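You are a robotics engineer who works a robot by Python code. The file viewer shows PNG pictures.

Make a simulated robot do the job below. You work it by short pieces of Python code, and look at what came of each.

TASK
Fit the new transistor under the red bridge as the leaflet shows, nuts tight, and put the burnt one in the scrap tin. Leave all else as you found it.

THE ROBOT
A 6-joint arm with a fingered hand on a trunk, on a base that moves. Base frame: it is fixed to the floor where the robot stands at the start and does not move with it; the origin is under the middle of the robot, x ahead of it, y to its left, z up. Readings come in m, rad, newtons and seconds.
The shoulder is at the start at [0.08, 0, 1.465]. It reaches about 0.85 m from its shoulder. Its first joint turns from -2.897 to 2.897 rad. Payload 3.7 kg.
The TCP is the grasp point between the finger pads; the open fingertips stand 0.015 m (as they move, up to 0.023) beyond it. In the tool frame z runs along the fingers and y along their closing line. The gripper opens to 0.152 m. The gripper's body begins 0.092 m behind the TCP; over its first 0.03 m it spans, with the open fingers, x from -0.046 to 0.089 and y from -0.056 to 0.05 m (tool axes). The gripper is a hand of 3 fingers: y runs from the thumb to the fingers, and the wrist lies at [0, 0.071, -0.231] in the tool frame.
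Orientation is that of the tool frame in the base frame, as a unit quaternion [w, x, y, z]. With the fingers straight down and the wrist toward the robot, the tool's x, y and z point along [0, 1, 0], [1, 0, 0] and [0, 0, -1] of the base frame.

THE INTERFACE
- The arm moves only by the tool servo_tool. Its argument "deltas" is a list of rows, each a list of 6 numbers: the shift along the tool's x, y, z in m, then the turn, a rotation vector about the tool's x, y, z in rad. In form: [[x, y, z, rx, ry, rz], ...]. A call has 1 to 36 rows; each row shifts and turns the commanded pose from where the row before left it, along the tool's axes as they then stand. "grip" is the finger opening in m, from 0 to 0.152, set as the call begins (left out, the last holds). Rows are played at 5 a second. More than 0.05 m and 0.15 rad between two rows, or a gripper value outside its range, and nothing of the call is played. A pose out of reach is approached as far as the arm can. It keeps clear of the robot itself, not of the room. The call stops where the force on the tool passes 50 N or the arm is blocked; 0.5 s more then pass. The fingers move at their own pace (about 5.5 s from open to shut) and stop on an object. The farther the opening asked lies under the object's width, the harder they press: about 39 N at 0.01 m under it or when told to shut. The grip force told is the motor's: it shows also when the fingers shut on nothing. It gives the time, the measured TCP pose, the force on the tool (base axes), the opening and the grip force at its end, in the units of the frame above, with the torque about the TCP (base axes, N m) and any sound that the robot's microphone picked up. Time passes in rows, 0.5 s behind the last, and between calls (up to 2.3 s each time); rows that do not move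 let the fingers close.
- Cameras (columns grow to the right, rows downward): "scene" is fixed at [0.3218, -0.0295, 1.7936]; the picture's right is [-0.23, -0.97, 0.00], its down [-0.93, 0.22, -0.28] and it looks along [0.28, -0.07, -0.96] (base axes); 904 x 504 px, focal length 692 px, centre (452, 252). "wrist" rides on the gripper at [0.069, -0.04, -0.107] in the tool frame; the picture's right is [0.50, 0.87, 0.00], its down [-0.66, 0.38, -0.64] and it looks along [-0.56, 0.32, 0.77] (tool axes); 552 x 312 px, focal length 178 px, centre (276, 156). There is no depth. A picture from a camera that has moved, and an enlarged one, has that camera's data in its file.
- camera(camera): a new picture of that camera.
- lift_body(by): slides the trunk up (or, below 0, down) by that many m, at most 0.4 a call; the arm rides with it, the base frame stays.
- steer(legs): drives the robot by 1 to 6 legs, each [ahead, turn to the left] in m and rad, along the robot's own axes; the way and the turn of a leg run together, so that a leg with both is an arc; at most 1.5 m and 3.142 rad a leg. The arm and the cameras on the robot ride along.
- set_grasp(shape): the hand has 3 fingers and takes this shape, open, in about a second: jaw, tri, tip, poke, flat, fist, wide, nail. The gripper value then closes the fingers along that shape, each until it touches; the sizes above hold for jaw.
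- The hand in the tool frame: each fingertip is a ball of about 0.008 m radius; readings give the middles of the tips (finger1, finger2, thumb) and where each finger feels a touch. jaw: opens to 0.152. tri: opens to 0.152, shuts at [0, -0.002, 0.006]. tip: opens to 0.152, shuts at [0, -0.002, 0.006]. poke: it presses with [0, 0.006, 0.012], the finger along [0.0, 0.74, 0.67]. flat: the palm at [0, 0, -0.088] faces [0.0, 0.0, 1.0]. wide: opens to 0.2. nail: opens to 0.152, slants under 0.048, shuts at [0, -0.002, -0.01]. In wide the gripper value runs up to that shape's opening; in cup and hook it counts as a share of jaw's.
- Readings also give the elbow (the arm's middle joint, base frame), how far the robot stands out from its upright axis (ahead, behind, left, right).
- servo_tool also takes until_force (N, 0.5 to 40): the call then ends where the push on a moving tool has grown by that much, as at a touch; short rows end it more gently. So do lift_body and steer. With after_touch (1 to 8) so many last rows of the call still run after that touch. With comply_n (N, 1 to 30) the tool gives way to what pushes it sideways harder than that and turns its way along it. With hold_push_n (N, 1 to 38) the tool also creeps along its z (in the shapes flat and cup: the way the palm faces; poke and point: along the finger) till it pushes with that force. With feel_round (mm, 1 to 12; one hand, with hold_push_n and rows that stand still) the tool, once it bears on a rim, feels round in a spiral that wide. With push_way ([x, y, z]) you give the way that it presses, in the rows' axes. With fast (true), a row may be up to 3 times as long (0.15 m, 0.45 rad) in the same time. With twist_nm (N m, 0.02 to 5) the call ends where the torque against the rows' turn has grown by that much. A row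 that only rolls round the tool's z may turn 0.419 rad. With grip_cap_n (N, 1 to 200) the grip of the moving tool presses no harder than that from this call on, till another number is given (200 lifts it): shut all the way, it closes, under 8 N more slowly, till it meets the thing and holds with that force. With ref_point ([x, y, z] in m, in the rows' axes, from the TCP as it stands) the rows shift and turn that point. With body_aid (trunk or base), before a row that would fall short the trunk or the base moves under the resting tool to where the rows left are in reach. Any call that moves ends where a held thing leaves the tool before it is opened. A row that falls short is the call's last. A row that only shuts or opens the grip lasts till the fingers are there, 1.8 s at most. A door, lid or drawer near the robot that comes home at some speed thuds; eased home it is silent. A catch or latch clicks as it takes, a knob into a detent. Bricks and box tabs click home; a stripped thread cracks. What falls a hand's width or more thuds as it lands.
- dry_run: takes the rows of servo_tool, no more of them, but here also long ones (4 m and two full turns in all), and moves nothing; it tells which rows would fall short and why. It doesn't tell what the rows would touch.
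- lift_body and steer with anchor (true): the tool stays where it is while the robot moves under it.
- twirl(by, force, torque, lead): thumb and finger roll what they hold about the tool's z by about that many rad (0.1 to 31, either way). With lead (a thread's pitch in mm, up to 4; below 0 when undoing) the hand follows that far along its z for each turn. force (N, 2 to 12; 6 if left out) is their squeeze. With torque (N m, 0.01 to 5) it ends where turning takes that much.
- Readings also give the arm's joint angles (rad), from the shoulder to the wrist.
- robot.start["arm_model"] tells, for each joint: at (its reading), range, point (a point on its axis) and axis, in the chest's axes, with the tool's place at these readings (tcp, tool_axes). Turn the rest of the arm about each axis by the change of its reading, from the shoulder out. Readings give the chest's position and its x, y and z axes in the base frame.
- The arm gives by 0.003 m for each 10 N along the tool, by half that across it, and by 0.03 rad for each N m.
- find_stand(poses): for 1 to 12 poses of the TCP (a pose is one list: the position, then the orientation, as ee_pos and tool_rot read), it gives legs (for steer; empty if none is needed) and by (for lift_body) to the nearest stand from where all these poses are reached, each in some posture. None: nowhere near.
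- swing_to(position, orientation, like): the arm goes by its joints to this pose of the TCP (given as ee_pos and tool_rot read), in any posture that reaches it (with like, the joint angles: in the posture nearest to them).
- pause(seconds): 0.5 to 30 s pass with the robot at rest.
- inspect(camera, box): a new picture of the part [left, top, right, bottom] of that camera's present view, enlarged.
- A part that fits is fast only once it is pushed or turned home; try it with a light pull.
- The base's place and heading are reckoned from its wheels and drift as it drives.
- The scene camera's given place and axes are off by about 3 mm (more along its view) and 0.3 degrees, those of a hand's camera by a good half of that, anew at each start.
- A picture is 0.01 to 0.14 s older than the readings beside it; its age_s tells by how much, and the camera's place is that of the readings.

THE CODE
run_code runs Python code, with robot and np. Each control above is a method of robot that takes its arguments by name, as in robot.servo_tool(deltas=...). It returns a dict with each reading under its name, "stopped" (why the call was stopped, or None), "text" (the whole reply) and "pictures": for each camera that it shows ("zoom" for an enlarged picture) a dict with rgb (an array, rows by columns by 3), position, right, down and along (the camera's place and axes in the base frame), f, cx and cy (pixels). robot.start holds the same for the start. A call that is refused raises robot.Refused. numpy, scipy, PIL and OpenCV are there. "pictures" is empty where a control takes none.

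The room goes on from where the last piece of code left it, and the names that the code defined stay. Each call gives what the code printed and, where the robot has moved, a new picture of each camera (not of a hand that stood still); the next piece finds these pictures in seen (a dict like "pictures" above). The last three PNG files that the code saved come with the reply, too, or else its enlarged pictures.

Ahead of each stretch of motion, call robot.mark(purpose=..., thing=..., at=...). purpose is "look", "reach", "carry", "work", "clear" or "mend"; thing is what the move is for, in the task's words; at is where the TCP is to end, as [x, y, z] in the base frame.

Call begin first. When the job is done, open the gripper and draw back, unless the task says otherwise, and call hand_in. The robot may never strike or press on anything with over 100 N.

Request:
begin()

```text
The code runs in /workdir/runs/start0.
t: 0.0
ee_pos: [0.2271, -0.3887, 0.9447]
tool_rot: [0.001, 0.707, 0.707, 0.0]
wrist_force: [-0.5, 0.4, 0.0]
ft_torque: [0.01, 0.03, 0.01]
width: 0.1519
finger_force: 0.0
shape: jaw
fingertips: [[0.0725, 0.0425, 0.006], [-0.0729, 0.0421, 0.0066], [-0.0003, -0.0833, 0.0061]]
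joint angles: [1.058, 0.454, 0.0, 1.255, -0.665, -2.002, -1.253]
elbow: [0.1712, -0.1607, 1.1742]
trunk travel left (down, up): [-0.825, 0.015]
robot x, y, heading: [0.0006, -0.003, -0.0]
stands out: [0.357, 0.268, 0.304, 0.473]
chest position: [0.0009, -0.001, 1.4647]
chest axes: [[1.0, 0.0, 0.0], [0.0, 1.0, 0.0001], [0.0, -0.0001, 1.0]]
at 0 s; pictures: scene, wrist
```

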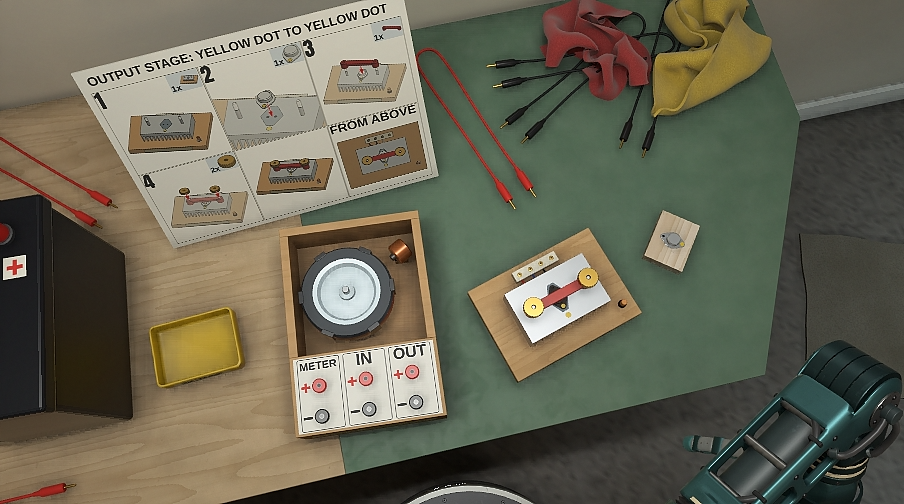

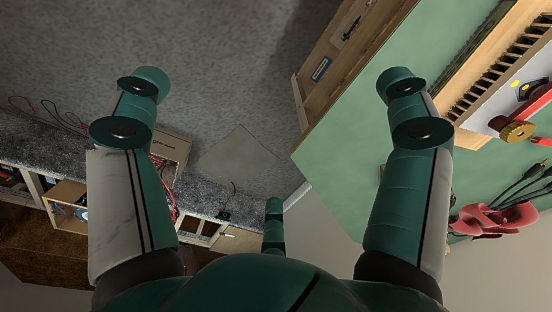

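```python
print(robot.start.keys())
print(robot.start['text'])
print(robot.start['arm_model'])
from PIL import Image
def save(p,name):
    Image.fromarray(p['rgb']).save(name)
r=robot.inspect(camera='scene',box=[70,0,450,250]); save(r['pictures']['zoom'],'a.png')
print({k:v for k,v in r['pictures']['zoom'].items() if k!='rgb'}, r['pictures']['zoom']['rgb'].shape)
r=robot.inspect(camera='scene',box=[485,235,635,355]); save(r['pictures']['zoom'],'b.png'); zb=r['pictures']['zoom']
print({k:v for k,v in r['pictures']['zoom'].items() if k!='rgb'}, r['pictures']['zoom']['rgb'].shape)
r=robot.inspect(camera='scene',box=[625,200,725,280]); save(r['pictures']['zoom'],'c.png'); zc=r['pictures']['zoom']
print({k:v for k,v in r['pictures']['zoom'].items() if k!='rgb'}, r['pictures']['zoom']['rgb'].shape)
```

```text
dict_keys(['stopped', 'text', 't', 'ee_pos', 'tool_rot', 'wrist_force', 'ft_torque', 'width', 'finger_force', 'shape', 'fingertips', 'joint angles', 'elbow', 'trunk travel left (down, up)', 'robot x, y, heading', 'stands out', 'chest position', 'chest axes', 'pictures', 'arm_model'])
t: 0.0
ee_pos: [0.2271, -0.3887, 0.9447]
tool_rot: [0.001, 0.707, 0.707, 0.0]
wrist_force: [-0.5, 0.4, 0.0]
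ft_torque: [0.01, 0.03, 0.01]
width: 0.1519
finger_force: 0.0
shape: jaw
fingertips: [[0.0725, 0.0425, 0.006], [-0.0729, 0.0421, 0.0066], [-0.0003, -0.0833, 0.0061]]
joint angles: [1.058, 0.454, 0.0, 1.255, -0.665, -2.002, -1.253]
elbow: [0.1712, -0.1607, 1.1742]
trunk travel left (down, up): [-0.825, 0.015]
robot x, y, heading: [0.0006, -0.003, -0.0]
stands out: [0.357, 0.268, 0.304, 0.473]
chest position: [0.0009, -0.001, 1.4647]
chest axes: [[1.0, 0.0, 0.0], [0.0, 1.0, 0.0001], [0.0, -0.0001, 1.0]]
{'at': [1.05802, 0.45431, 0.0, 1.25472, -0.66427, -2.00189, -1.25315], 'range': [[-2.86234, 2.86234], [-1.15192, 2.16421], [0.0, 0.0], [0.03491, 2.56563], [-2.86234, 2.86234], [-2.00713, 0.95993], [-3.00197, 3.00197]], 'point': [[0.08, 0.0002, 0.0983], [0.08, 0.0002, 0.0001], [0.1021, -0.039, -0.0919], [0.169, -0.1578, -0.2912], [0.212, -0.2343, -0.3144], [0.2985, -0.3879, -0.2899], [0.2535, -0.3879, -0.3435]], 'axis': [[0.0, -0.0001, -1.0], [-0.8714, -0.4906, 0.0001], [0.0, 0.0, 0.0], [-0.8714, -0.4906, 0.0001], [0.486, -0.863, 0.1378], [-0.7277, -0.3122, 0.6107], [-0.6428, -0.0001, -0.7661]], 'slides': [False, False, False, False, False, False, False], 'tcp': [0.2278, -0.3879, -0.5204], 'tool_axes': [[0.0, 1.0, -0.0002], [1.0, 0.0, 0.0], [0.0, -0.0002, -1.0]]}
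{'position': array([ 0.3218, -0.0295,  1.7936]), 'right': array([-0.231, -0.973,  0.   ]), 'down': array([-0.9328,  0.2215, -0.2844]), 'along': array([ 0.2767, -0.0657, -0.9587]), 'f': 1395.8, 'cx': 839.1, 'cy': 508.0, 'age_s': 0.04} (504, 904, 3)
{'position': array([ 0.3218, -0.0295,  1.7936]), 'right': array([-0.231, -0.973,  0.   ]), 'down': array([-0.9328,  0.2215, -0.2844]), 'along': array([ 0.2767, -0.0657, -0.9587]), 'f': 2907.9, 'cx': -1.6, 'cy': 71.4, 'age_s': 0.04} (504, 904, 3)
{'position': array([ 0.3218, -0.0295,  1.7936]), 'right': array([-0.231, -0.973,  0.   ]), 'down': array([-0.9328,  0.2215, -0.2844]), 'along': array([ 0.2767, -0.0657, -0.9587]), 'f': 4361.9, 'cx': -952.9, 'cy': 327.6, 'age_s': 0.04} (504, 904, 3)
at 0 s; pictures: a.png, b.png, c.png
```

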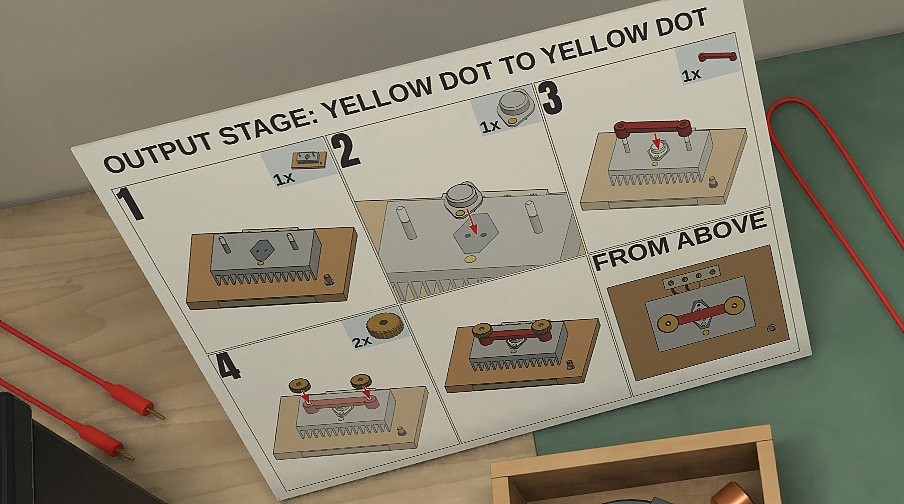

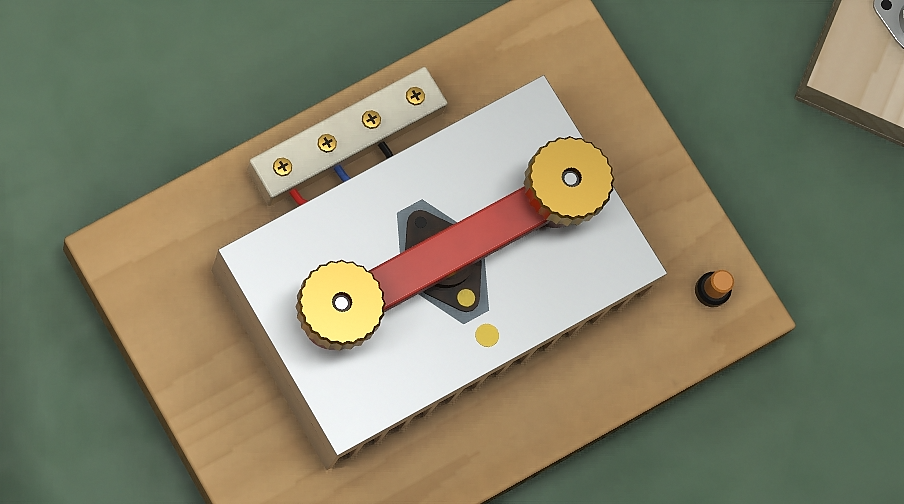

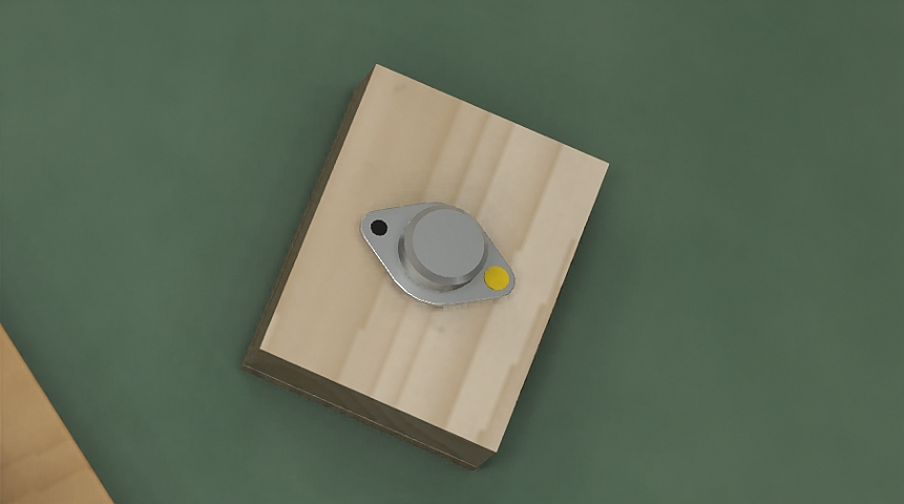

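```python
r=robot.inspect(camera='scene',box=[205,40,335,155]); save(r['pictures']['zoom'],'a.png')
r=robot.inspect(camera='scene',box=[300,10,440,190]); save(r['pictures']['zoom'],'b.png')
r=robot.inspect(camera='scene',box=[140,140,340,235]); save(r['pictures']['zoom'],'c.png')
```

```text
at 0 s; pictures: a.png, b.png, c.png
```

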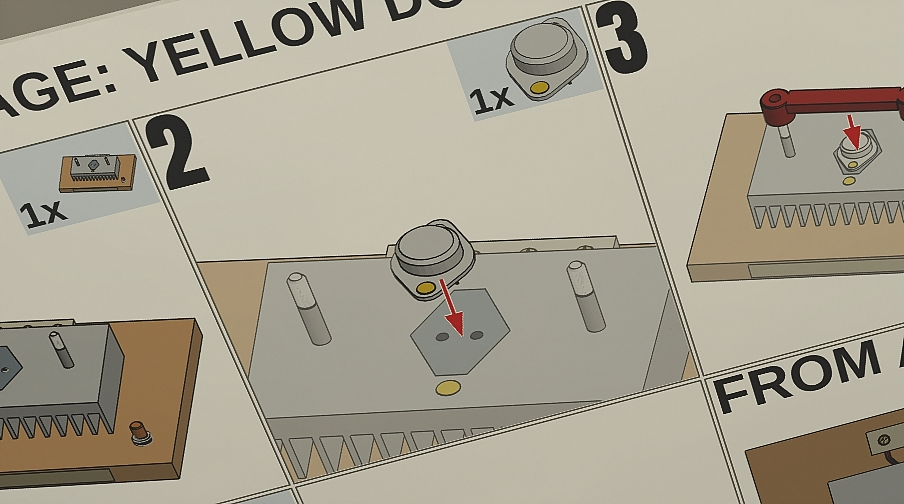

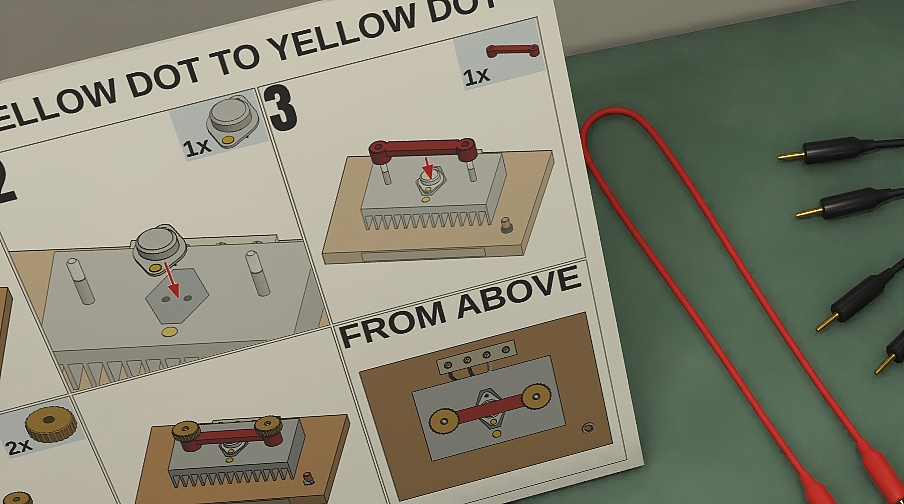

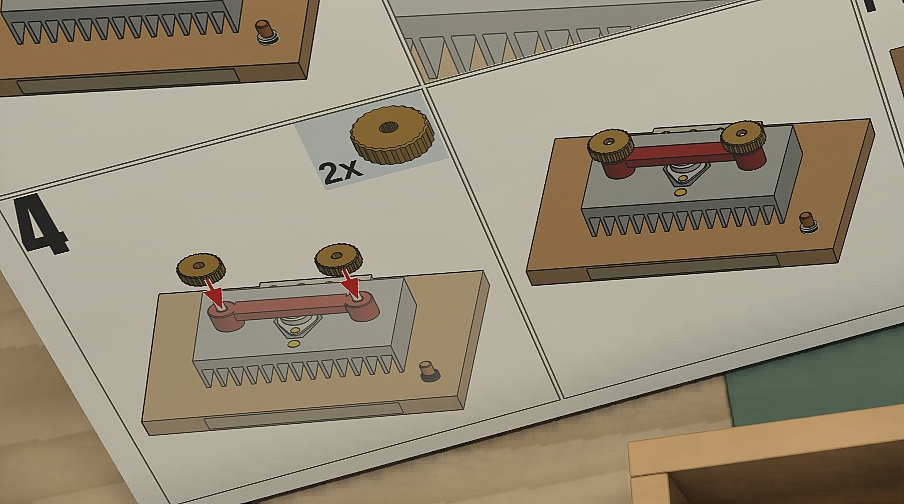

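```python
r=robot.inspect(camera='scene',box=[115,95,225,165]); save(r['pictures']['zoom'],'a.png')
r=robot.inspect(camera='wrist',box=[432,30,552,170]); save(r['pictures']['zoom'],'b.png'); zw0=r['pictures']['zoom']
print({k:v for k,v in r['pictures']['zoom'].items() if k!='rgb'}, r['pictures']['zoom']['rgb'].shape)
r=robot.inspect(camera='scene',box=[130,290,270,400]); save(r['pictures']['zoom'],'c.png'); zt=r['pictures']['zoom']
```

```text
{'position': array([ 0.1888, -0.3192,  1.0519]), 'right': array([0.8655, 0.5009, 0.    ]), 'down': array([ 0.3836, -0.6628,  0.6431]), 'along': array([ 0.3221, -0.5566, -0.7658]), 'f': 397.3, 'cx': -63.1, 'cy': 280.8, 'age_s': 0.028} (312, 552, 3)
at 0 s; pictures: a.png, b.png, c.png
```

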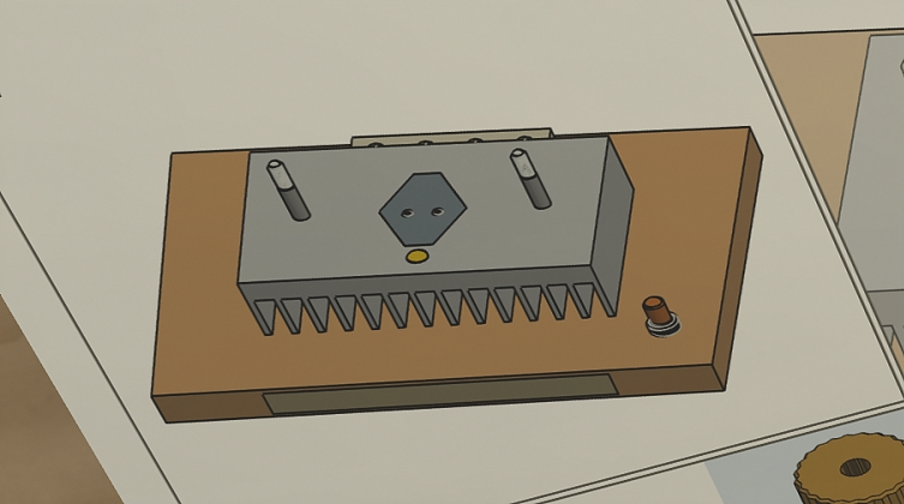

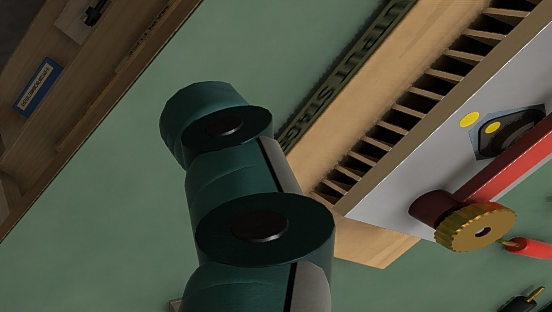

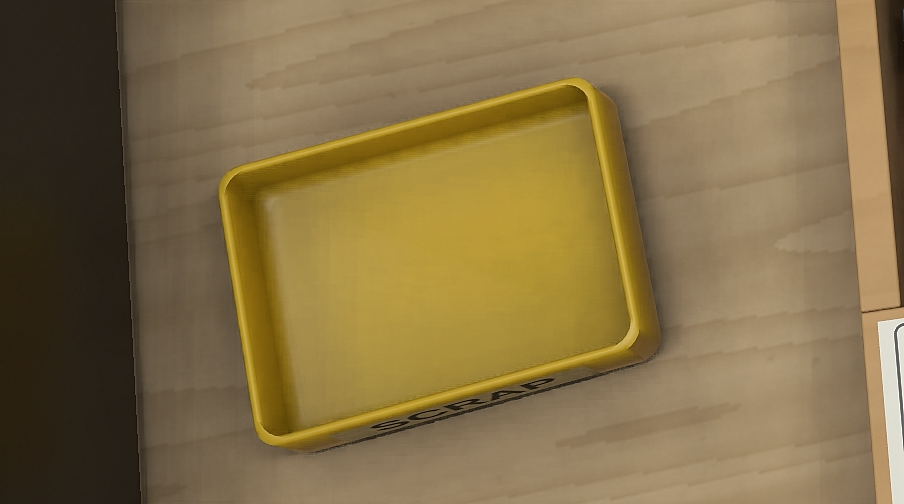

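```python
from scipy.spatial.transform import Rotation as Rot
def ray(p,u,v):
    d=np.array(p['along'])+np.array(p['right'])*(u-p['cx'])/p['f']+np.array(p['down'])*(v-p['cy'])/p['f']
    return np.array(p['position']),d/np.linalg.norm(d)
def tri(*rs):
    A=np.zeros((3,3));b=np.zeros(3)
    for o,d in rs:
        M=np.eye(3)-np.outer(d,d);A+=M;b+=M@o
    x=np.linalg.solve(A,b)
    return x,[float(np.linalg.norm(np.cross(x-o,d))) for o,d in rs]
def atz(p,u,v,z):
    o,d=ray(p,u,v);return o+d*(z-o[2])/d[2]
def proj(p,x):
    d=np.array(x)-p['position'];z=d@p['along']
    return np.array([p['cx']+p['f']*(d@p['right'])/z,p['cy']+p['f']*(d@p['down'])/z])
np.set_printoptions(precision=4,suppress=True,linewidth=150)
for n,a,b in [('dot',(487,335),(469.5,120)),('tdot',(466,297.5),(492.5,128)),('nutR',(571,177),(483,232)),('corner',(667,272),(343,215)),('boardcorner',(795,325),(0,0)),('boardcornerfar',(575,-28),(383,268))]:
    print(n,tri(ray(zb,*a),ray(zw0,*b)))
r=robot.inspect(camera='wrist',box=[462,70,552,160]); zw1=r['pictures']['zoom']
Image.fromarray(zw1['rgb']).resize((1104,624),Image.LANCZOS).save('a.png')
r=robot.inspect(camera='scene',box=[500,255,620,339]); zb2=r['pictures']['zoom']
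Image.fromarray(zb2['rgb']).resize((1808,1008),Image.LANCZOS).save('b.png')
```

```text
dot (array([ 0.4725, -0.2355,  0.8315]), [0.001801258692778359, 0.001801258692778331])
tdot (array([ 0.4862, -0.2318,  0.8333]), [0.0017935584485794123, 0.0017935584485795496])
nutR (array([ 0.5117, -0.2703,  0.8648]), [0.0019476823931824745, 0.0019476823931822826])
corner (array([ 0.4792, -0.3012,  0.8295]), [0.0015543004358787359, 0.0015543004358786498])
boardcorner (array([ 0.3395, -0.3282,  0.8149]), [0.11298079512098874, 0.11298079512098885])
boardcornerfar (array([ 0.5971, -0.3093,  0.8007]), [0.0012973494021923902, 0.001297349402192216])
at 0 s; pictures: a.png, b.png
```

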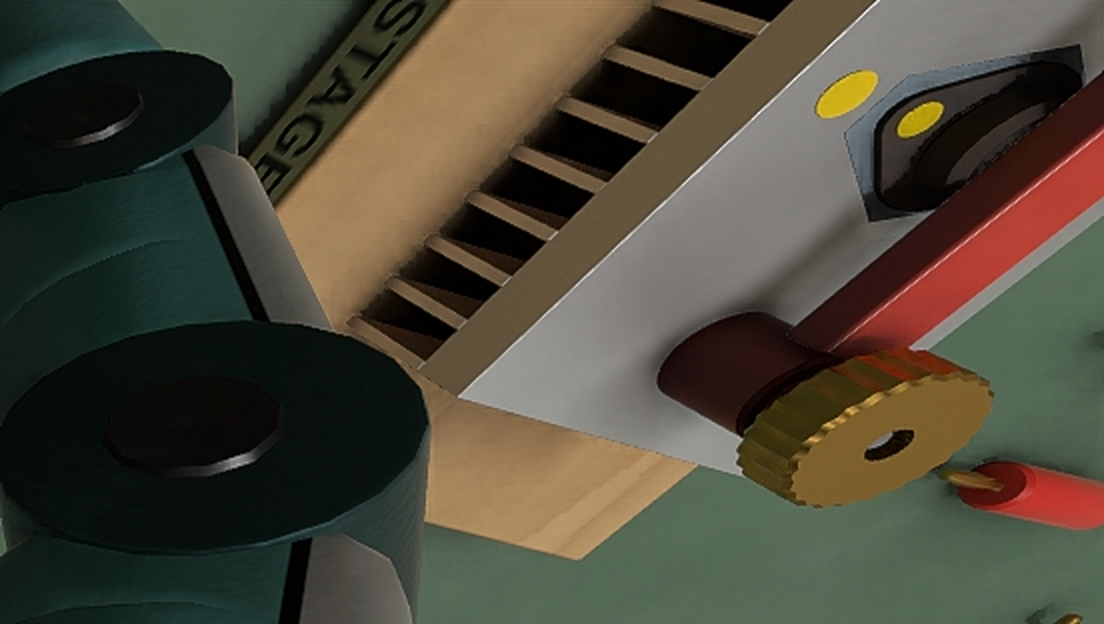

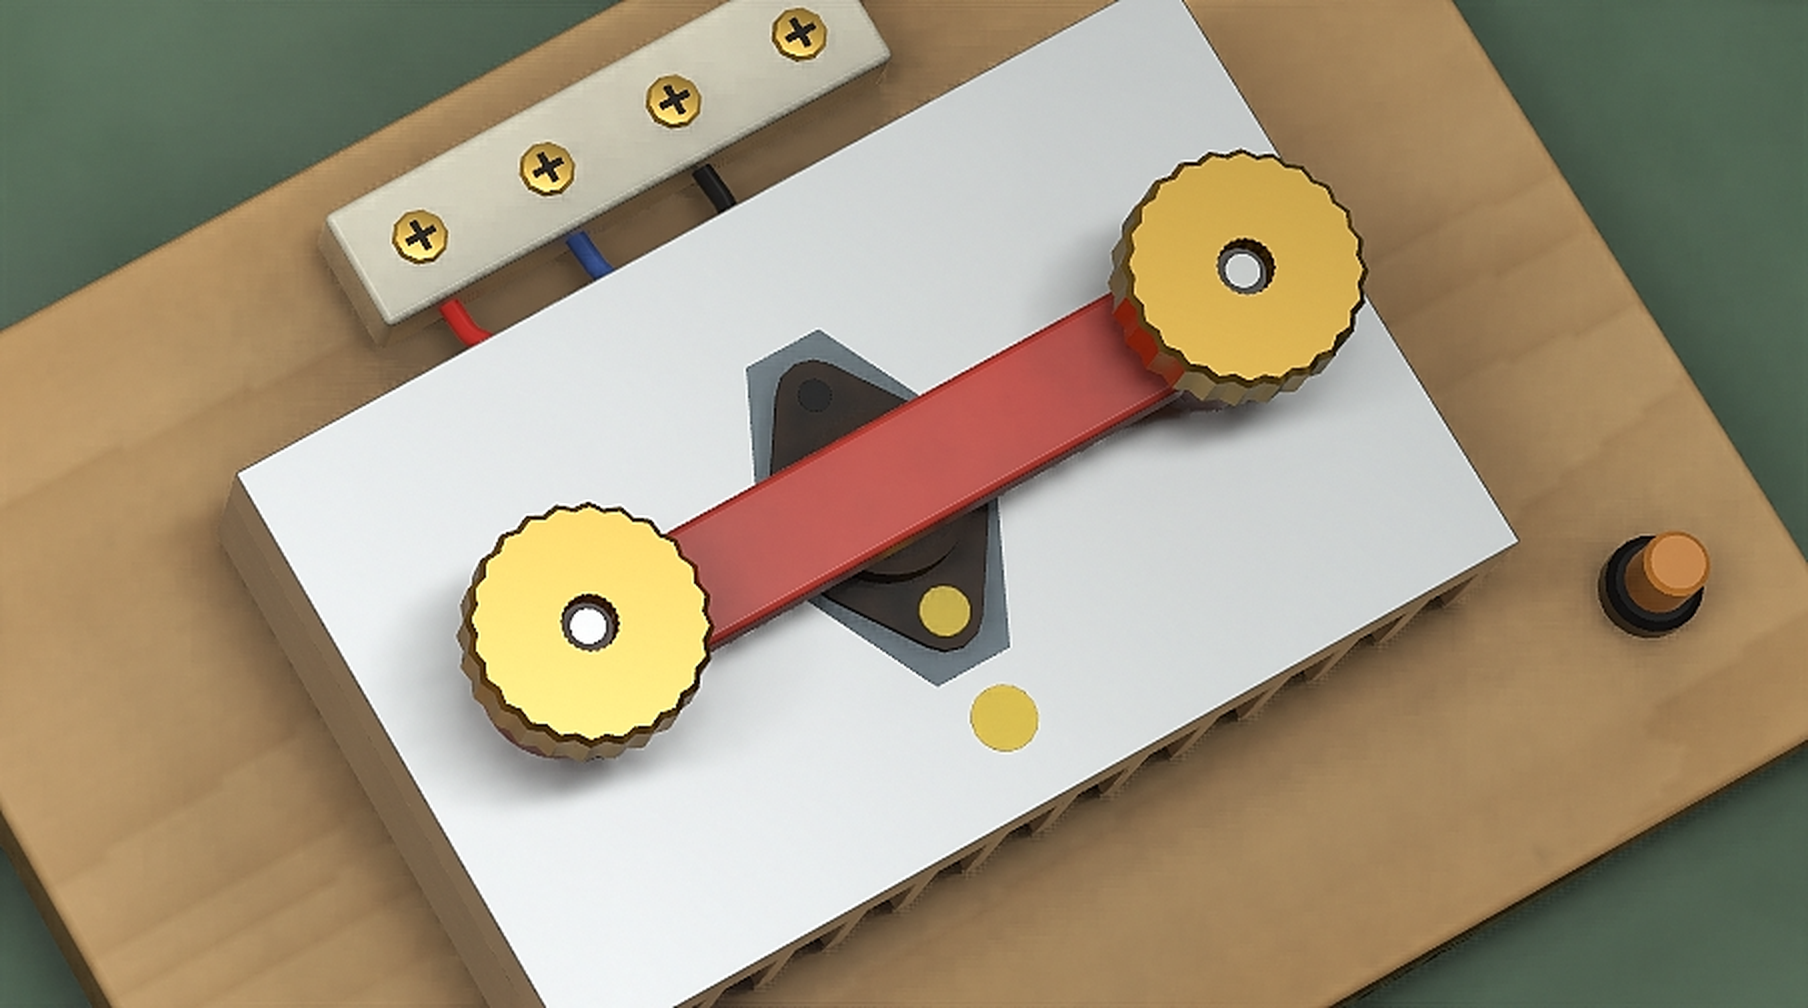

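```python
for n,uv,z in [('nutL',(590,622),.863),('nutR',(1246,265),.863),('nutL edge',(471,622),.863),('nutL edge',(709,622),.863),('c1',(238,473),.831),('c2',(1518,541),.831),('dot',(1004,717),.831),('tdot',(945,610),.833),('tblack',(814,395),.833),
  ('m1',(747,368),.831),('m2',(819,330),.831),('m3',(1010,646),.831),('m4',(938,686),.831),('br1',(890,413),.853),('br2',(945,516),.853)]:
    print(n,atz(zb2,uv[0]/2,uv[1]/2,z))
for n,uv,z in [('newT',(448,242),.815),('y',(497,278),.808),('k',(378,227),.808),('b1',(376,64),.806),('b2',(609,163),.806),('b3',(496,452),.806),('b4',(260,347),.806)]:
    print(n,atz(zc,*uv,z))
for uv in [(225,172),(590,78),(638,343),(262,445)]: print('tin',atz(zt,*uv,.81))
S0=robot.start['pictures']['scene']
for uv in [(468,293),(589,228),(641,312),(519,381),(765,375),(345,474),(800,120)]: print('board/table',atz(S0,*uv,.795))
am=robot.start['arm_model']
Q0=np.array(am['at']);RNG=np.array(am['range']);PT=np.array(am['point']);AX=np.array(am['axis'])
def fk(q):
    p=np.array(am['tcp']);R=np.array(am['tool_axes']).T
    for i in range(6,-1,-1):
        if i==2: continue
        Ri=Rot.from_rotvec(AX[i]/np.linalg.norm(AX[i])*(q[i]-Q0[i])).as_matrix()
        p=PT[i]+Ri@(p-PT[i]);R=Ri@R
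    return p,R
def Rdown(yaw):
    # tool y has heading yaw
    y=np.array([np.cos(yaw),np.sin(yaw),0]);z=np.array([0,0,-1.]);return np.stack([np.cross(y,z),y,z],1)
from scipy.optimize import least_squares
idx=[0,1,3,4,5,6]
def ik(p,R,q0,chest=np.array([0.0009,-0.001,1.4647])):
    def f(x):
        q=np.zeros(7);q[idx]=x;pp,RR=fk(q)
        return np.r_[pp+chest-p,0.3*Rot.from_matrix(RR@R.T).as_rotvec()]
    s=least_squares(f,np.clip(np.array(q0)[idx],RNG[idx,0]+1e-4,RNG[idx,1]-1e-4),bounds=(RNG[idx,0],RNG[idx,1]))
    q=np.zeros(7);q[idx]=s.x;return q,np.linalg.norm(s.fun)
for P in [(0.50,-0.228,0.86),(0.54,0.33,0.82),(0.55,-0.41,0.82)]:
  print(P)
  for sg in (1,-1):
    q=Q0
    for y in range(0,181,20):
        q,e=ik(np.array(P),Rdown(np.radians(sg*y)),q);print(sg*y,q,round(e,4))
```

```text
nutL [ 0.4883 -0.1842  0.863 ]
nutR [ 0.5113 -0.2691  0.863 ]
nutL edge [ 0.4914 -0.171   0.863 ]
nutL edge [ 0.4851 -0.1975  0.863 ]
c1 [ 0.521  -0.1537  0.831 ]
c2 [ 0.478  -0.2991  0.831 ]
dot [ 0.4717 -0.234   0.831 ]
tdot [ 0.4854 -0.2303  0.833 ]
tblack [ 0.514  -0.2224  0.833 ]
m1 [ 0.5194 -0.2159  0.831 ]
m2 [ 0.5219 -0.2255  0.831 ]
m3 [ 0.4798 -0.237   0.831 ]
m4 [ 0.4771 -0.2274  0.831 ]
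br1 [ 0.5059 -0.2264  0.853 ]
br2 [ 0.4926 -0.2292  0.853 ]
newT [ 0.5485 -0.4223  0.815 ]
y [ 0.539  -0.4335  0.808 ]
k [ 0.5575 -0.4101  0.808 ]
b1 [ 0.5974 -0.4234  0.806 ]
b2 [ 0.5606 -0.4696  0.806 ]
b3 [ 0.4989 -0.4203  0.806 ]
b4 [ 0.5361 -0.3744  0.806 ]
tin [0.5956 0.3504 0.81  ]
tin [0.599  0.2348 0.81  ]
tin [0.5128 0.2323 0.81  ]
tin [0.5086 0.3487 0.81  ]
board/table [ 0.543  -0.1063  0.795 ]
board/table [ 0.5989 -0.3093  0.795 ]
board/table [ 0.4567 -0.3464  0.795 ]
board/table [ 0.4013 -0.1466  0.795 ]
board/table [ 0.3283 -0.4908  0.795 ]
board/table [0.3345 0.1186 0.795 ]
board/table [ 0.6954 -0.6886  0.795 ]
(0.5, -0.228, 0.86)
0 [ 0.4361  0.8515  0.      0.2358 -0.2757 -1.6534 -0.377 ] 0.0399
20 [ 0.3985  0.841   0.      0.2358 -0.4507 -1.5635 -0.6286] 0.0312
40 [ 0.369   0.8262  0.      0.2358 -0.6013 -1.4342 -0.8661] 0.0188
60 [ 0.3508  0.8085  0.      0.2358 -0.7231 -1.2707 -1.0942] 0.0038
80 [ 0.3479  0.8761  0.      0.0349 -0.8618 -0.9954 -1.2243] 0.0099
100 [ 0.3632  0.8585  0.      0.0349 -0.9313 -0.7785 -1.4597] 0.0256
120 [ 0.4001  0.8445  0.      0.0349 -0.9112 -0.5349 -1.7739] 0.0385
140 [ 0.4577  0.8366  0.      0.0349 -0.5776 -0.3002 -2.3972] 0.0463
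160 [ 0.44    0.8238  0.      0.0349 -0.2117 -0.2151 -3.002 ] 0.058
180 [ 0.3621  0.7699  0.      0.0349 -0.4317 -0.1015 -3.002 ] 0.1045
0 [ 0.4361  0.8515  0.      0.2358 -0.2757 -1.6534 -0.377 ] 0.0399
-20 [ 0.4783  0.8568  0.      0.2358 -0.0836 -1.6982 -0.1134] 0.0443
-40 [ 0.5219  0.8563  0.      0.2358  0.1141 -1.6944  0.1544] 0.0439
-60 [ 0.5637  0.8502  0.      0.2358  0.3042 -1.6423  0.4165] 0.0388
-80 [ 0.6001  0.8389  0.      0.2358  0.4759 -1.546   0.6659] 0.0295
-100 [ 0.6281  0.8235  0.      0.2358  0.6223 -1.411   0.9015] 0.0166
-120 [ 0.6442  0.8056  0.      0.2358  0.7393 -1.2427  1.129 ] 0.0013
-140 [ 0.6444  0.8731  0.      0.0349  0.876  -0.9638  1.2583] 0.0125
-160 [ 0.6259  0.8559  0.      0.0349  0.9366 -0.7423  1.5005] 0.0279
-180 [ 0.5855  0.8428  0.      0.0349  0.8916 -0.4959  1.8387] 0.0402
(0.54, 0.33, 0.82)
0 [-0.5644  0.8521  0.      0.2358  0.3484 -1.4846  0.4584] 0.1154
20 [-0.5968  0.8593  0.      0.2358  0.1577 -1.5473  0.2052] 0.1213
40 [-0.6318  0.861   0.      0.2358 -0.0423 -1.5616 -0.0552] 0.1227
60 [-0.6661  0.857   0.      0.2358 -0.2398 -1.5265 -0.3135] 0.1194
80 [-0.6965  0.8476  0.      0.2358 -0.4235 -1.4448 -0.5617] 0.1117
100 [-0.7201  0.8341  0.      0.2358 -0.5856 -1.3224 -0.7962] 0.1004
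120 [-0.734   0.8176  0.      0.2358 -0.7217 -1.1655 -1.0194] 0.0866
140 [-0.736   0.7998  0.      0.2358 -0.8272 -0.9797 -1.2405] 0.0716
160 [-0.7243  0.7829  0.      0.2358 -0.8903 -0.77   -1.4787] 0.0572
180 [-0.6984  0.7689  0.      0.2358 -0.8713 -0.5447 -1.7819] 0.0451
0 [-0.5644  0.8521  0.      0.2358  0.3484 -1.4846  0.4584] 0.1154
-20 [-0.5376  0.8402  0.      0.2358  0.5203 -1.3786  0.6987] 0.1056
-40 [-0.5194  0.8247  0.      0.2358  0.6679 -1.2355  0.926 ] 0.0926
-60 [-0.5121  0.8073  0.      0.2358  0.7871 -1.0613  1.1464] 0.0779
-80 [-0.5179  0.7898  0.      0.2358  0.8705 -0.861   1.374 ] 0.063
-100 [-0.5379  0.7742  0.      0.2358  0.8948 -0.6406  1.6403] 0.0498
-120 [-0.5716  0.763   0.      0.2358  0.7746 -0.4163  2.0383] 0.04
-140 [-0.6148  0.7579  0.      0.2358  0.203  -0.2582  2.8817] 0.0356
-160 [-0.5554  0.8217  0.      0.0349  0.3037 -0.0847  3.002 ] 0.0654
-180 [-0.6983  0.7689  0.      0.2357  2.2701  0.5446  1.3599] 0.0451
(0.55, -0.41, 0.82)
0 [ 0.6573  0.8812  0.      0.2358 -0.4004 -1.4217 -0.5276] 0.152
20 [ 0.6359  0.8688  0.      0.2358 -0.5673 -1.304  -0.7657] 0.1412
40 [ 0.6232  0.8537  0.      0.2358 -0.7078 -1.1516 -0.9915] 0.1278
60 [ 0.6208  0.8373  0.      0.2358 -0.8175 -0.9711 -1.2131] 0.1131
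80 [ 0.6301  0.8216  0.      0.2358 -0.8862 -0.7685 -1.4479] 0.0988
100 [ 0.6512  0.8084  0.      0.2358 -0.8809 -0.5521 -1.7369] 0.0868
120 [ 0.6823  0.7997  0.      0.2359 -0.6796 -0.345  -2.2101] 0.0787
140 [ 0.699   0.803   0.      0.2169 -0.1413 -0.2276 -3.002 ] 0.0769
160 [ 0.6371  0.8506  0.      0.0349 -0.3671 -0.0533 -3.002 ] 0.1058
180 [ 0.786   0.8096  0.      0.2356 -2.2539  0.5758 -1.4415] 0.0879
0 [ 0.6573  0.8812  0.      0.2358 -0.4004 -1.4217 -0.5276] 0.152
-20 [ 0.6848  0.8894  0.      0.2358 -0.2121 -1.4975 -0.2757] 0.159
-40 [ 0.7156  0.8924  0.      0.2358 -0.0111 -1.5255 -0.0144] 0.1616
-60 [ 0.7465  0.89    0.      0.2358  0.1907 -1.503   0.2473] 0.1595
-80 [ 0.7745  0.8823  0.      0.2359  0.3809 -1.4322  0.5006] 0.1529
-100 [ 0.7967  0.8703  0.      0.2358  0.5505 -1.3187  0.7402] 0.1425
-120 [ 0.8105  0.8554  0.      0.2358  0.694  -1.1698  0.9671] 0.1293
-140 [ 0.814   0.839   0.      0.2358  0.8074 -0.992   1.1886] 0.1147
-160 [ 0.8059  0.8231  0.      0.2358  0.8815 -0.7914  1.4206] 0.1003
-180 [ 0.7861  0.8096  0.      0.2358  0.8876 -0.5759  1.7002] 0.0879
at 0 s; pictures: none, as the robot has not moved
```

```python
T={'sink15':((0.50,-0.228,0.845),15),'sinkhi15':((0.50,-0.228,0.93),15),'nutLhi':((0.488,-0.184,0.92),15),'sink-75':((0.50,-0.228,0.845),-75),'sink45':((0.50,-0.228,0.845),45),'sink-15hi':((0.50,-0.228,0.92),-15),'tin':((0.55,0.29,0.815),75),'tin100':((0.55,0.29,0.815),105),'new52':((0.548,-0.422,0.82),52),'new82':((0.548,-0.422,0.82),82),'new22':((0.548,-0.422,0.82),22),'brpark':((0.385,-0.29,0.81),15),'brparkhi':((0.385,-0.29,0.88),15),'nutpark':((0.44,-0.41,0.80),15)}
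for dz in (-0.1,-0.15,-0.2,-0.25):
    print(dz)
    for n,(P,y) in T.items():
        q,e=ik(np.array(P),Rdown(np.radians(y)),[0.4,0.5,0,1.0,0,-1.5,0],np.array([0.0009,-0.001,1.4647+dz]));print('  ',n,q,round(e,4))
def quat(R):
    q=Rot.from_matrix(R).as_quat();return [float(q[3]),float(q[0]),float(q[1]),float(q[2])]
print(robot.find_stand(poses=[list(P)+quat(Rdown(np.radians(y))) for P,y in list(T.values())[:12]])['text'])
```

```text
-0.1
   sink15 [ 0.4049  0.8803  0.      0.4396 -0.4295 -1.8746 -0.6788] 0.0
   sinkhi15 [ 0.4061  1.0449  0.      0.3638 -0.4523 -2.0071 -0.7384] 0.0296
   nutLhi [ 0.3342  1.0442  0.      0.2913 -0.405  -2.0071 -0.6441] 0.0469
   sink-75 [ 0.5942  0.8515  0.      0.5016  0.459  -1.8843  0.738 ] 0.0
   sink45 [ 0.3612  0.6778  0.      0.8534 -0.6465 -1.8071 -1.213 ] 0.0
   sink-15hi [ 0.4666  1.1823  0.      0.0349 -0.1394 -1.9309 -0.2056] 0.0139
   tin [-0.632   0.9698  0.      0.2359 -0.4159 -1.6472 -0.611 ] 0.0614
   tin100 [-0.6686  0.9509  0.      0.2358 -0.6316 -1.443  -0.9937] 0.0417
   new52 [ 0.6302  0.9809  0.      0.2358 -0.7364 -1.1903 -1.2547] 0.0779
   new82 [ 0.6421  0.9608  0.      0.2358 -0.78   -0.8834 -1.6531] 0.0536
   new22 [ 0.645   1.0017  0.      0.2358 -0.5794 -1.4479 -0.8851] 0.1016
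   brpark [ 0.6289  0.5216  0.      1.008  -0.5685 -1.9524 -0.9919] 0.0
   brparkhi [ 0.6508  0.5811  0.      1.0605 -0.6091 -2.0071 -1.1081] 0.0402
   nutpark [ 0.7451  0.9315  0.      0.2358 -0.5718 -1.494  -0.8613] 0.0495
-0.15
   sink15 [ 0.4066  0.9164  0.      0.5274 -0.4549 -2.0071 -0.747 ] 0.0154
   sinkhi15 [ 0.405   1.2726  0.      0.0349 -0.4355 -1.9451 -0.6954] 0.0404
   nutLhi [ 0.3339  1.2403  0.      0.0349 -0.396  -1.9793 -0.6235] 0.0583
   sink-75 [ 0.592   0.8913  0.      0.5799  0.4854 -2.0071  0.8084] 0.0155
   sink45 [ 0.3612  0.6623  0.      1.0732 -0.6881 -1.9678 -1.3459] 0.0
   sink-15hi [ 0.4685  1.2541  0.      0.0349 -0.1452 -2.0071 -0.2224] 0.0284
   tin [-0.6334  1.0426  0.      0.2358 -0.4222 -1.7467 -0.6471] 0.0437
   tin100 [-0.6708  1.0259  0.      0.2358 -0.6291 -1.5377 -1.0477] 0.0231
   new52 [ 0.6272  1.0534  0.      0.2358 -0.7195 -1.2729 -1.3144] 0.06
   new82 [ 0.6389  1.0363  0.      0.2358 -0.7355 -0.9673 -1.7301] 0.0344
   new22 [ 0.6426  1.072   0.      0.2358 -0.579  -1.5343 -0.9298] 0.0846
   brpark [ 0.6433  0.5525  0.      1.0738 -0.5999 -2.0071 -1.0805] 0.0257
   brparkhi [ 0.66    0.741   0.      0.8694 -0.619  -2.0071 -1.1333] 0.0746
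   nutpark [ 0.7429  1.0051  0.      0.2358 -0.5723 -1.5912 -0.9101] 0.0303
-0.2
   sink15 [ 0.4046  1.2147  0.      0.0349 -0.426  -1.8757 -0.6649] 0.0321
   sinkhi15 [ 0.4115  1.3497  0.      0.0349 -0.4518 -2.0071 -0.7474] 0.0509
   nutLhi [ 0.3474  1.3086  0.      0.0349 -0.4117 -2.0071 -0.6808] 0.0727
   sink-75 [ 0.593   1.0789  0.      0.3396  0.481  -2.0071  0.7938] 0.0357
   sink45 [ 0.3718  0.7199  0.      1.1004 -0.7187 -2.0071 -1.4332] 0.0223
   sink-15hi [ 0.4754  1.3083  0.      0.0349 -0.1524 -2.0071 -0.2463] 0.0566
   tin [-0.6343  1.1178  0.      0.2358 -0.4323 -1.8442 -0.6855] 0.0288
   tin100 [-0.6722  1.1035  0.      0.2358 -0.6313 -1.6302 -1.1029] 0.0075
   new52 [ 0.6249  1.1287  0.      0.2358 -0.7073 -1.3554 -1.3734] 0.045
   new82 [ 0.6367  1.115   0.      0.2358 -0.6989 -1.0532 -1.8018] 0.0186
   new22 [ 0.6408  1.1447  0.      0.2358 -0.5824 -1.6195 -0.9757] 0.0706
   brpark [ 0.6599  0.6436  0.      1.0069 -0.621  -2.0071 -1.1413] 0.0613
   brparkhi [ 0.6283  1.2351  0.      0.0349 -0.5463 -1.9147 -0.9109] 0.0924
   nutpark [ 0.7415  1.0815  0.      0.2358 -0.5772 -1.6867 -0.9606] 0.0139
-0.25
   sink15 [ 0.4052  1.2978  0.      0.0349 -0.4403 -1.9741 -0.7089] 0.0436
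   sinkhi15 [ 0.4285  1.4167  0.      0.0349 -0.4688 -2.0071 -0.8141] 0.0686
   nutLhi [ 0.3655  1.3754  0.      0.0349 -0.4293 -2.0071 -0.7478] 0.0935
   sink-75 [ 0.594   1.2969  0.      0.0349  0.4653 -1.9566  0.7548] 0.0454
   sink45 [ 0.3826  0.8306  0.      1.012  -0.7384 -2.0071 -1.4886] 0.0512
   sink-15hi [ 0.4825  1.3671  0.      0.0349 -0.1611 -2.0071 -0.2732] 0.0875
   tin [-0.6348  1.1951  0.      0.2358 -0.4463 -1.9381 -0.7262] 0.0168
   tin100 [-0.6726  1.0551  0.      0.5296 -0.6579 -1.8414 -1.2575] 0.0
   new52 [ 0.6233  1.206   0.      0.2358 -0.6996 -1.4357 -1.4312] 0.0332
   new82 [ 0.6352  1.196   0.      0.2358 -0.6698 -1.1386 -1.8681] 0.0061
   new22 [ 0.6394  1.2192  0.      0.2358 -0.5894 -1.702  -1.0226] 0.0594
   brpark [ 0.6353  1.0423  0.      0.3785 -0.58   -2.0071 -1.0062] 0.0891
   brparkhi [ 0.6314  1.3251  0.      0.0349 -0.5654 -2.0071 -0.9724] 0.103
   nutpark [ 0.7409  1.1602  0.      0.2358 -0.5867 -1.7787 -1.0128] 0.0005
legs: None
by: None
at 0 s; pictures: scene, wrist
```

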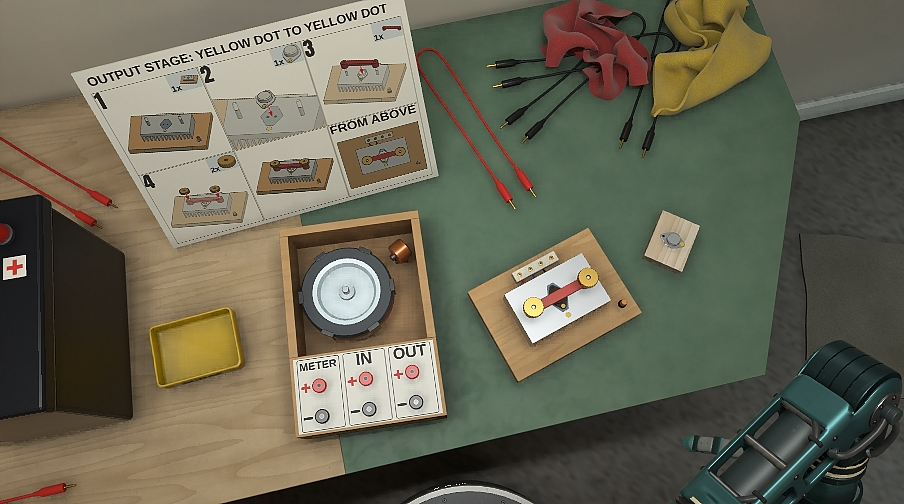

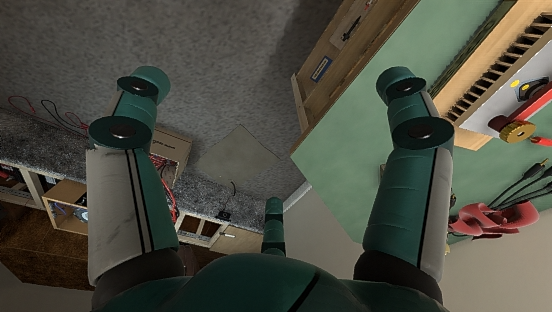

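```python
PS={'sink':(0.50,-0.228,0.835),'nutLhi':(0.488,-0.184,0.92),'nutR':(0.511,-0.269,0.86),'tin':(0.55,0.28,0.81),'tinhi':(0.55,0.28,0.90),'new':(0.548,-0.422,0.81),'newhi':(0.548,-0.422,0.87),'brpark':(0.385,-0.29,0.80),'brparkhi':(0.385,-0.29,0.88),'nutpark':(0.44,-0.41,0.79),'mid':(0.52,0.05,0.93)}
for dz in (-0.1,-0.15,-0.2,-0.25,-0.3):
    print(dz, list(PS))
    for y in (45,75,90,105,120,135,150,165,195,225,255,285):
        out=[]
        for n,P in PS.items():
            rel=(np.radians(y)-np.arctan2(P[1],P[0]-.08)+np.pi)%(2*np.pi)-np.pi
            sg=-np.sign(rel)
            q,e=ik(np.array(P),Rdown(np.radians(y)),[-np.arctan2(P[1],P[0]-.08),0.6,0,1.0,0.6*sg,-1.2,-rel],np.array([0.0009,-0.001,1.4647+dz]))
            out.append('  --%3d--     '%(e*1000) if e>1e-3 else '%.1f/%.1f/%+.1f'%(q[3],q[5],q[6]))
        print('  %3d'%y,' '.join(out))
```

```text
--        -- 43--        -- 24--      1.5/-1.6/-2.0 1.8/-1.8/-2.2 0.7/-1.2/-1.9   -- 76--     
   90 1.4/-1.6/-2.0 1.7/-1.9/-2.2 1.3/-1.5/-2.1   -- 31--        --  5--        -- 31--        -- 12--      1.6/-1.4/-2.2 1.8/-1.7/-2.4 0.9/-1.1/-2.2   -- 43--     
  105 1.5/-1.4/-2.3 1.8/-1.8/-2.4 1.4/-1.4/-2.3   -- 20--      0.6/-1.8/-1.3   -- 22--        --  2--      1.7/-1.3/-2.5 1.9/-1.6/-2.6 1.0/-1.0/-2.5   --  7--     
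  120 1.5/-1.3/-2.5 1.8/-1.7/-2.6 1.5/-1.3/-2.6   --  7--      0.8/-1.8/-1.6   -- 15--      0.5/-0.8/-2.7 1.7/-1.2/-2.8 1.9/-1.5/-2.9 1.0/-0.9/-2.9 1.7/-1.9/-2.2
  135 1.6/-1.3/-2.8 1.9/-1.6/-2.8 1.5/-1.3/-2.9 0.5/-1.4/-1.6 1.0/-1.7/-1.8   -- 13--        --  9--        -- 20--        -- 27--        --  7--      1.8/-1.8/-2.4
  150   -- 23--        -- 13--        -- 23--      0.8/-1.3/-1.8 1.1/-1.6/-2.1   -- 14--      0.6/-0.8/+2.8 1.7/-1.2/+2.9 1.9/-1.5/+2.9 1.0/-1.0/+2.7 1.9/-1.7/-2.6
  165 1.6/-1.3/+2.9 1.9/-1.6/+3.0 1.5/-1.3/+2.8 0.9/-1.2/-2.1 1.2/-1.5/-2.3   -- 19--      0.4/-0.8/+2.4 1.7/-1.3/+2.6 1.9/-1.6/+2.7 1.0/-1.0/+2.3 1.9/-1.7/-2.8
  195 1.5/-1.4/+2.3 1.8/-1.7/+2.5 1.4/-1.5/+2.3 1.1/-1.0/-2.8 1.4/-1.3/-2.8   -- 38--        -- 19--      1.6/-1.5/+2.0 1.8/-1.8/+2.2 0.6/-1.2/+1.7   --  3--     
  225 1.3/-1.7/+1.8 1.7/-1.9/+2.1 1.2/-1.7/+1.8 1.1/-1.0/+2.8 1.4/-1.3/+2.9   -- 64--        -- 45--      1.4/-1.8/+1.6   --  4--        -- 15--      1.9/-1.7/+2.6
  255 1.1/-1.9/+1.4   -- 40--      0.9/-1.9/+1.3 1.0/-1.2/+2.2 1.3/-1.5/+2.3   -- 88--        -- 71--        -- 14--        -- 70--        -- 39--      1.7/-1.9/+2.2
  285   -- 10--        -- 65--      0.4/-2.0/+0.7 0.6/-1.4/+1.6 1.0/-1.7/+1.8   --106--        -- 89--        -- 33--        -- 63--        -- 54--        -- 47--     
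-0.2 ['sink', 'nutLhi', 'nutR', 'tin', 'tinhi', 'new', 'newhi', 'brpark', 'brparkhi', 'nutpark', 'mid']
   45   -- 16--        -- 91--        --  3--        -- 37--        -- 20--        -- 54--        -- 39--      1.5/-2.0/-1.7   -- 41--      0.6/-1.6/-1.5   -- 80--     
   75 1.4/-1.8/-1.9   -- 26--      1.3/-1.8/-2.0   -- 25--        --  5--        -- 27--        -- 12--      1.7/-1.7/-2.1 1.9/-1.9/-2.3 1.0/-1.4/-2.0   -- 93--     
   90 1.5/-1.7/-2.1 1.8/-2.0/-2.3 1.4/-1.7/-2.2   -- 16--      0.5/-2.0/-1.1   -- 15--      0.3/-1.1/-2.0 1.8/-1.6/-2.3 1.9/-1.8/-2.5 1.1/-1.3/-2.3   -- 71--     
  105 1.6/-1.6/-2.4 1.9/-1.9/-2.5 1.5/-1.6/-2.4   --  4--      0.8/-2.0/-1.4   --  5--      0.7/-1.1/-2.4 1.8/-1.5/-2.6 2.0/-1.7/-2.7 1.2/-1.2/-2.6   -- 36--     
  120 1.7/-1.5/-2.6 1.9/-1.8/-2.7 1.6/-1.5/-2.7 0.6/-1.6/-1.4 1.0/-1.9/-1.7 0.4/-0.8/-2.6 0.8/-1.1/-2.7 1.9/-1.4/-2.8 2.0/-1.7/-2.9 1.2/-1.1/-2.9   --  6--     
  135 1.7/-1.4/-2.8 2.0/-1.8/-2.9 1.6/-1.4/-2.9 0.9/-1.6/-1.7 1.1/-1.8/-1.9   --  3--        -- 15--        -- 25--        -- 32--        -- 12--      1.9/-1.9/-2.5
  150   -- 27--        -- 18--        -- 27--      1.0/-1.5/-2.0 1.2/-1.7/-2.1 0.5/-0.8/+2.8 0.8/-1.1/+2.9 1.9/-1.4/+2.9 2.0/-1.7/+2.9 1.2/-1.1/+2.7 2.0/-1.9/-2.7
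  165 1.7/-1.4/+2.9   --  4--      1.6/-1.5/+2.8 1.1/-1.4/-2.2 1.3/-1.6/-2.4   --  2--      0.7/-1.1/+2.5 1.8/-1.5/+2.6 2.0/-1.7/+2.7 1.2/-1.2/+2.4 2.0/-1.8/-2.9
  195 1.6/-1.6/+2.4 1.9/-1.8/+2.6 1.5/-1.6/+2.4 1.3/-1.2/-2.8 1.5/-1.5/-2.9   -- 22--        --  6--      1.7/-1.7/+2.1 1.9/-1.9/+2.3 0.9/-1.4/+1.9   --  9--     
  225 1.4/-1.8/+1.9   --  2--      1.3/-1.8/+1.9 1.3/-1.2/+2.9 1.5/-1.5/+2.9   -- 48--        -- 34--      1.5/-1.9/+1.7   -- 34--      0.4/-1.5/+1.3 1.9/-1.9/+2.6
  255   -- 10--        -- 69--        --  9--      1.1/-1.3/+2.3 1.4/-1.6/+2.4   -- 73--        -- 60--        -- 49--        -- 96--        -- 22--        --  9--     
  285   -- 32--        -- 75--        -- 13--      0.9/-1.5/+1.7 1.1/-1.8/+1.9   -- 92--        -- 79--        -- 53--        -- 78--        -- 38--        -- 75--     
-0.25 ['sink', 'nutLhi', 'nutR', 'tin', 'tinhi', 'new', 'newhi', 'brpark', 'brparkhi', 'nutpark', 'mid']
   45   -- 45--        -- 96--        -- 30--        -- 25--        -- 36--        -- 41--        -- 31--        -- 23--        -- 69--      0.9/-1.7/-1.6   --102--     
   75 1.5/-1.9/-2.0   -- 53--      1.4/-1.9/-2.1   -- 13--      0.1/-2.0/-0.8   -- 14--        --  3--      1.8/-1.8/-2.2   --  7--      1.2/-1.5/-2.1   --100--     
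   90 1.6/-1.8/-2.2   -- 24--      1.5/-1.8/-2.3   --  3--        --  9--        --  1--      0.6/-1.3/-2.2 1.9/-1.7/-2.4 2.0/-2.0/-2.6 1.3/-1.4/-2.4   -- 97--     
  105 1.7/-1.7/-2.4   --  3--      1.6/-1.7/-2.5 0.6/-1.9/-1.3   -- 14--      0.6/-1.1/-2.4 0.8/-1.3/-2.5 1.9/-1.6/-2.6 2.1/-1.9/-2.8 1.3/-1.3/-2.6   -- 63--     
  120 1.8/-1.6/-2.7 2.0/-2.0/-2.7 1.7/-1.6/-2.7 0.8/-1.8/-1.6 1.0/-2.0/-1.8 0.7/-1.0/-2.7 0.9/-1.2/-2.8 2.0/-1.6/-2.9 2.1/-1.8/-2.9 1.4/-1.3/-2.9   -- 34--     
  135 1.8/-1.6/-2.9 2.0/-1.9/-2.9 1.7/-1.6/-2.9 1.0/-1.7/-1.8 1.2/-1.9/-2.0   -- 14--        -- 19--        -- 29--        -- 36--        -- 16--        -- 12--     
  150   -- 31--        -- 22--        -- 31--      1.2/-1.6/-2.1 1.3/-1.8/-2.2 0.8/-1.0/+2.9 0.9/-1.2/+2.9 2.0/-1.6/+2.9 2.1/-1.8/+3.0 1.4/-1.3/+2.8 2.0/-2.0/-2.7
  165 1.8/-1.6/+2.9   -- 10--      1.7/-1.6/+2.9 1.3/-1.5/-2.3 1.4/-1.7/-2.5 0.7/-1.1/+2.5 0.9/-1.3/+2.6 1.9/-1.6/+2.7 2.1/-1.9/+2.8 1.3/-1.4/+2.5 2.0/-2.0/-2.9
  195 1.7/-1.7/+2.5 2.0/-2.0/+2.7 1.6/-1.7/+2.4 1.4/-1.4/-2.8 1.5/-1.6/-2.9   --  9--      0.4/-1.3/+2.0 1.8/-1.8/+2.3   --  2--      1.1/-1.6/+2.0   -- 15--     
  225 1.5/-1.9/+2.1   -- 30--      1.4/-1.9/+2.0 1.4/-1.3/+2.9 1.5/-1.6/+2.9   -- 36--        -- 25--        -- 16--        -- 62--      0.8/-1.8/+1.5 2.0/-2.0/+2.7
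  255   -- 40--        -- 96--        -- 34--      1.3/-1.5/+2.4 1.4/-1.7/+2.5   -- 62--        -- 52--        -- 83--        --105--        --  8--        -- 37--     
  285   -- 43--        -- 88--        -- 23--      1.0/-1.7/+1.9 1.2/-1.9/+2.0   -- 81--        -- 71--        -- 69--        --101--        -- 24--        --101--     
-0.3 ['sink', 'nutLhi', 'nutR', 'tin', 'tinhi', 'new', 'newhi', 'brpark', 'brparkhi', 'nutpark', 'mid']
   45   -- 70--        --101--        -- 51--        -- 20--        -- 63--        -- 32--        -- 25--        -- 52--        -- 96--      1.0/-1.9/-1.7   --125--     
   75   --  9--        -- 78--      1.5/-2.0/-2.2   --  4--        -- 18--        --  4--      0.5/-1.5/-1.9 1.9/-2.0/-2.3   -- 37--      1.3/-1.6/-2.2   --106--     
   90 1.7/-1.9/-2.3   -- 50--      1.6/-1.9/-2.4   --  3--        -- 13--      0.6/-1.3/-2.2 0.7/-1.4/-2.3 2.0/-1.9/-2.5   -- 18--      1.4/-1.5/-2.4   --119--     
  105 1.8/-1.9/-2.5   -- 31--      1.7/-1.8/-2.6 0.8/-2.0/-1.4   -- 25--      0.8/-1.2/-2.5 0.9/-1.4/-2.5 2.0/-1.8/-2.7   --  6--      1.4/-1.5/-2.7   -- 86--     
  120 1.8/-1.8/-2.7   -- 19--      1.7/-1.8/-2.8 1.0/-1.9/-1.7   -- 16--      0.9/-1.2/-2.8 1.0/-1.4/-2.8 2.1/-1.7/-2.9 2.1/-2.0/-3.0 1.5/-1.4/-2.9   -- 59--     
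  135 1.9/-1.7/-2.9   -- 12--      1.8/-1.7/-3.0 1.1/-1.8/-1.9 1.2/-2.0/-2.1   -- 18--        -- 22--        -- 34--        -- 38--        -- 19--        -- 40--     
  150   -- 35--        -- 27--        -- 34--      1.3/-1.7/-2.2 1.3/-1.9/-2.3 0.9/-1.2/+2.9 1.0/-1.3/+2.9 2.1/-1.7/+3.0   --  1--      1.5/-1.5/+2.8   -- 28--     
  165 1.9/-1.7/+3.0   -- 19--      1.7/-1.7/+2.9 1.4/-1.6/-2.4 1.4/-1.8/-2.5 0.8/-1.2/+2.6 0.9/-1.4/+2.7 2.0/-1.8/+2.7   --  4--      1.4/-1.5/+2.6   -- 21--     
  195 1.8/-1.8/+2.6   -- 21--      1.6/-1.8/+2.5 1.5/-1.5/-2.9 1.6/-1.7/-2.9 0.3/-1.3/+1.9 0.6/-1.5/+2.1 1.9/-1.9/+2.4   -- 32--      1.2/-1.7/+2.1   -- 27--     
  225   --  3--        -- 56--        --  4--      1.5/-1.5/+2.9 1.6/-1.7/+3.0   -- 26--        -- 19--        -- 46--        -- 89--      0.9/-1.9/+1.6   -- 29--     
  255   -- 66--        --119--        -- 52--      1.4/-1.6/+2.4 1.5/-1.8/+2.5   -- 53--        -- 46--        -- 99--        --114--      0.4/-2.0/+1.0   -- 62--     
  285   -- 52--        --105--        -- 34--      1.1/-1.8/+2.0 1.2/-2.0/+2.1   -- 72--        -- 67--        -- 87--        --126--        -- 15--        --124--
at 0 s; pictures: none, as the robot has not moved
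```

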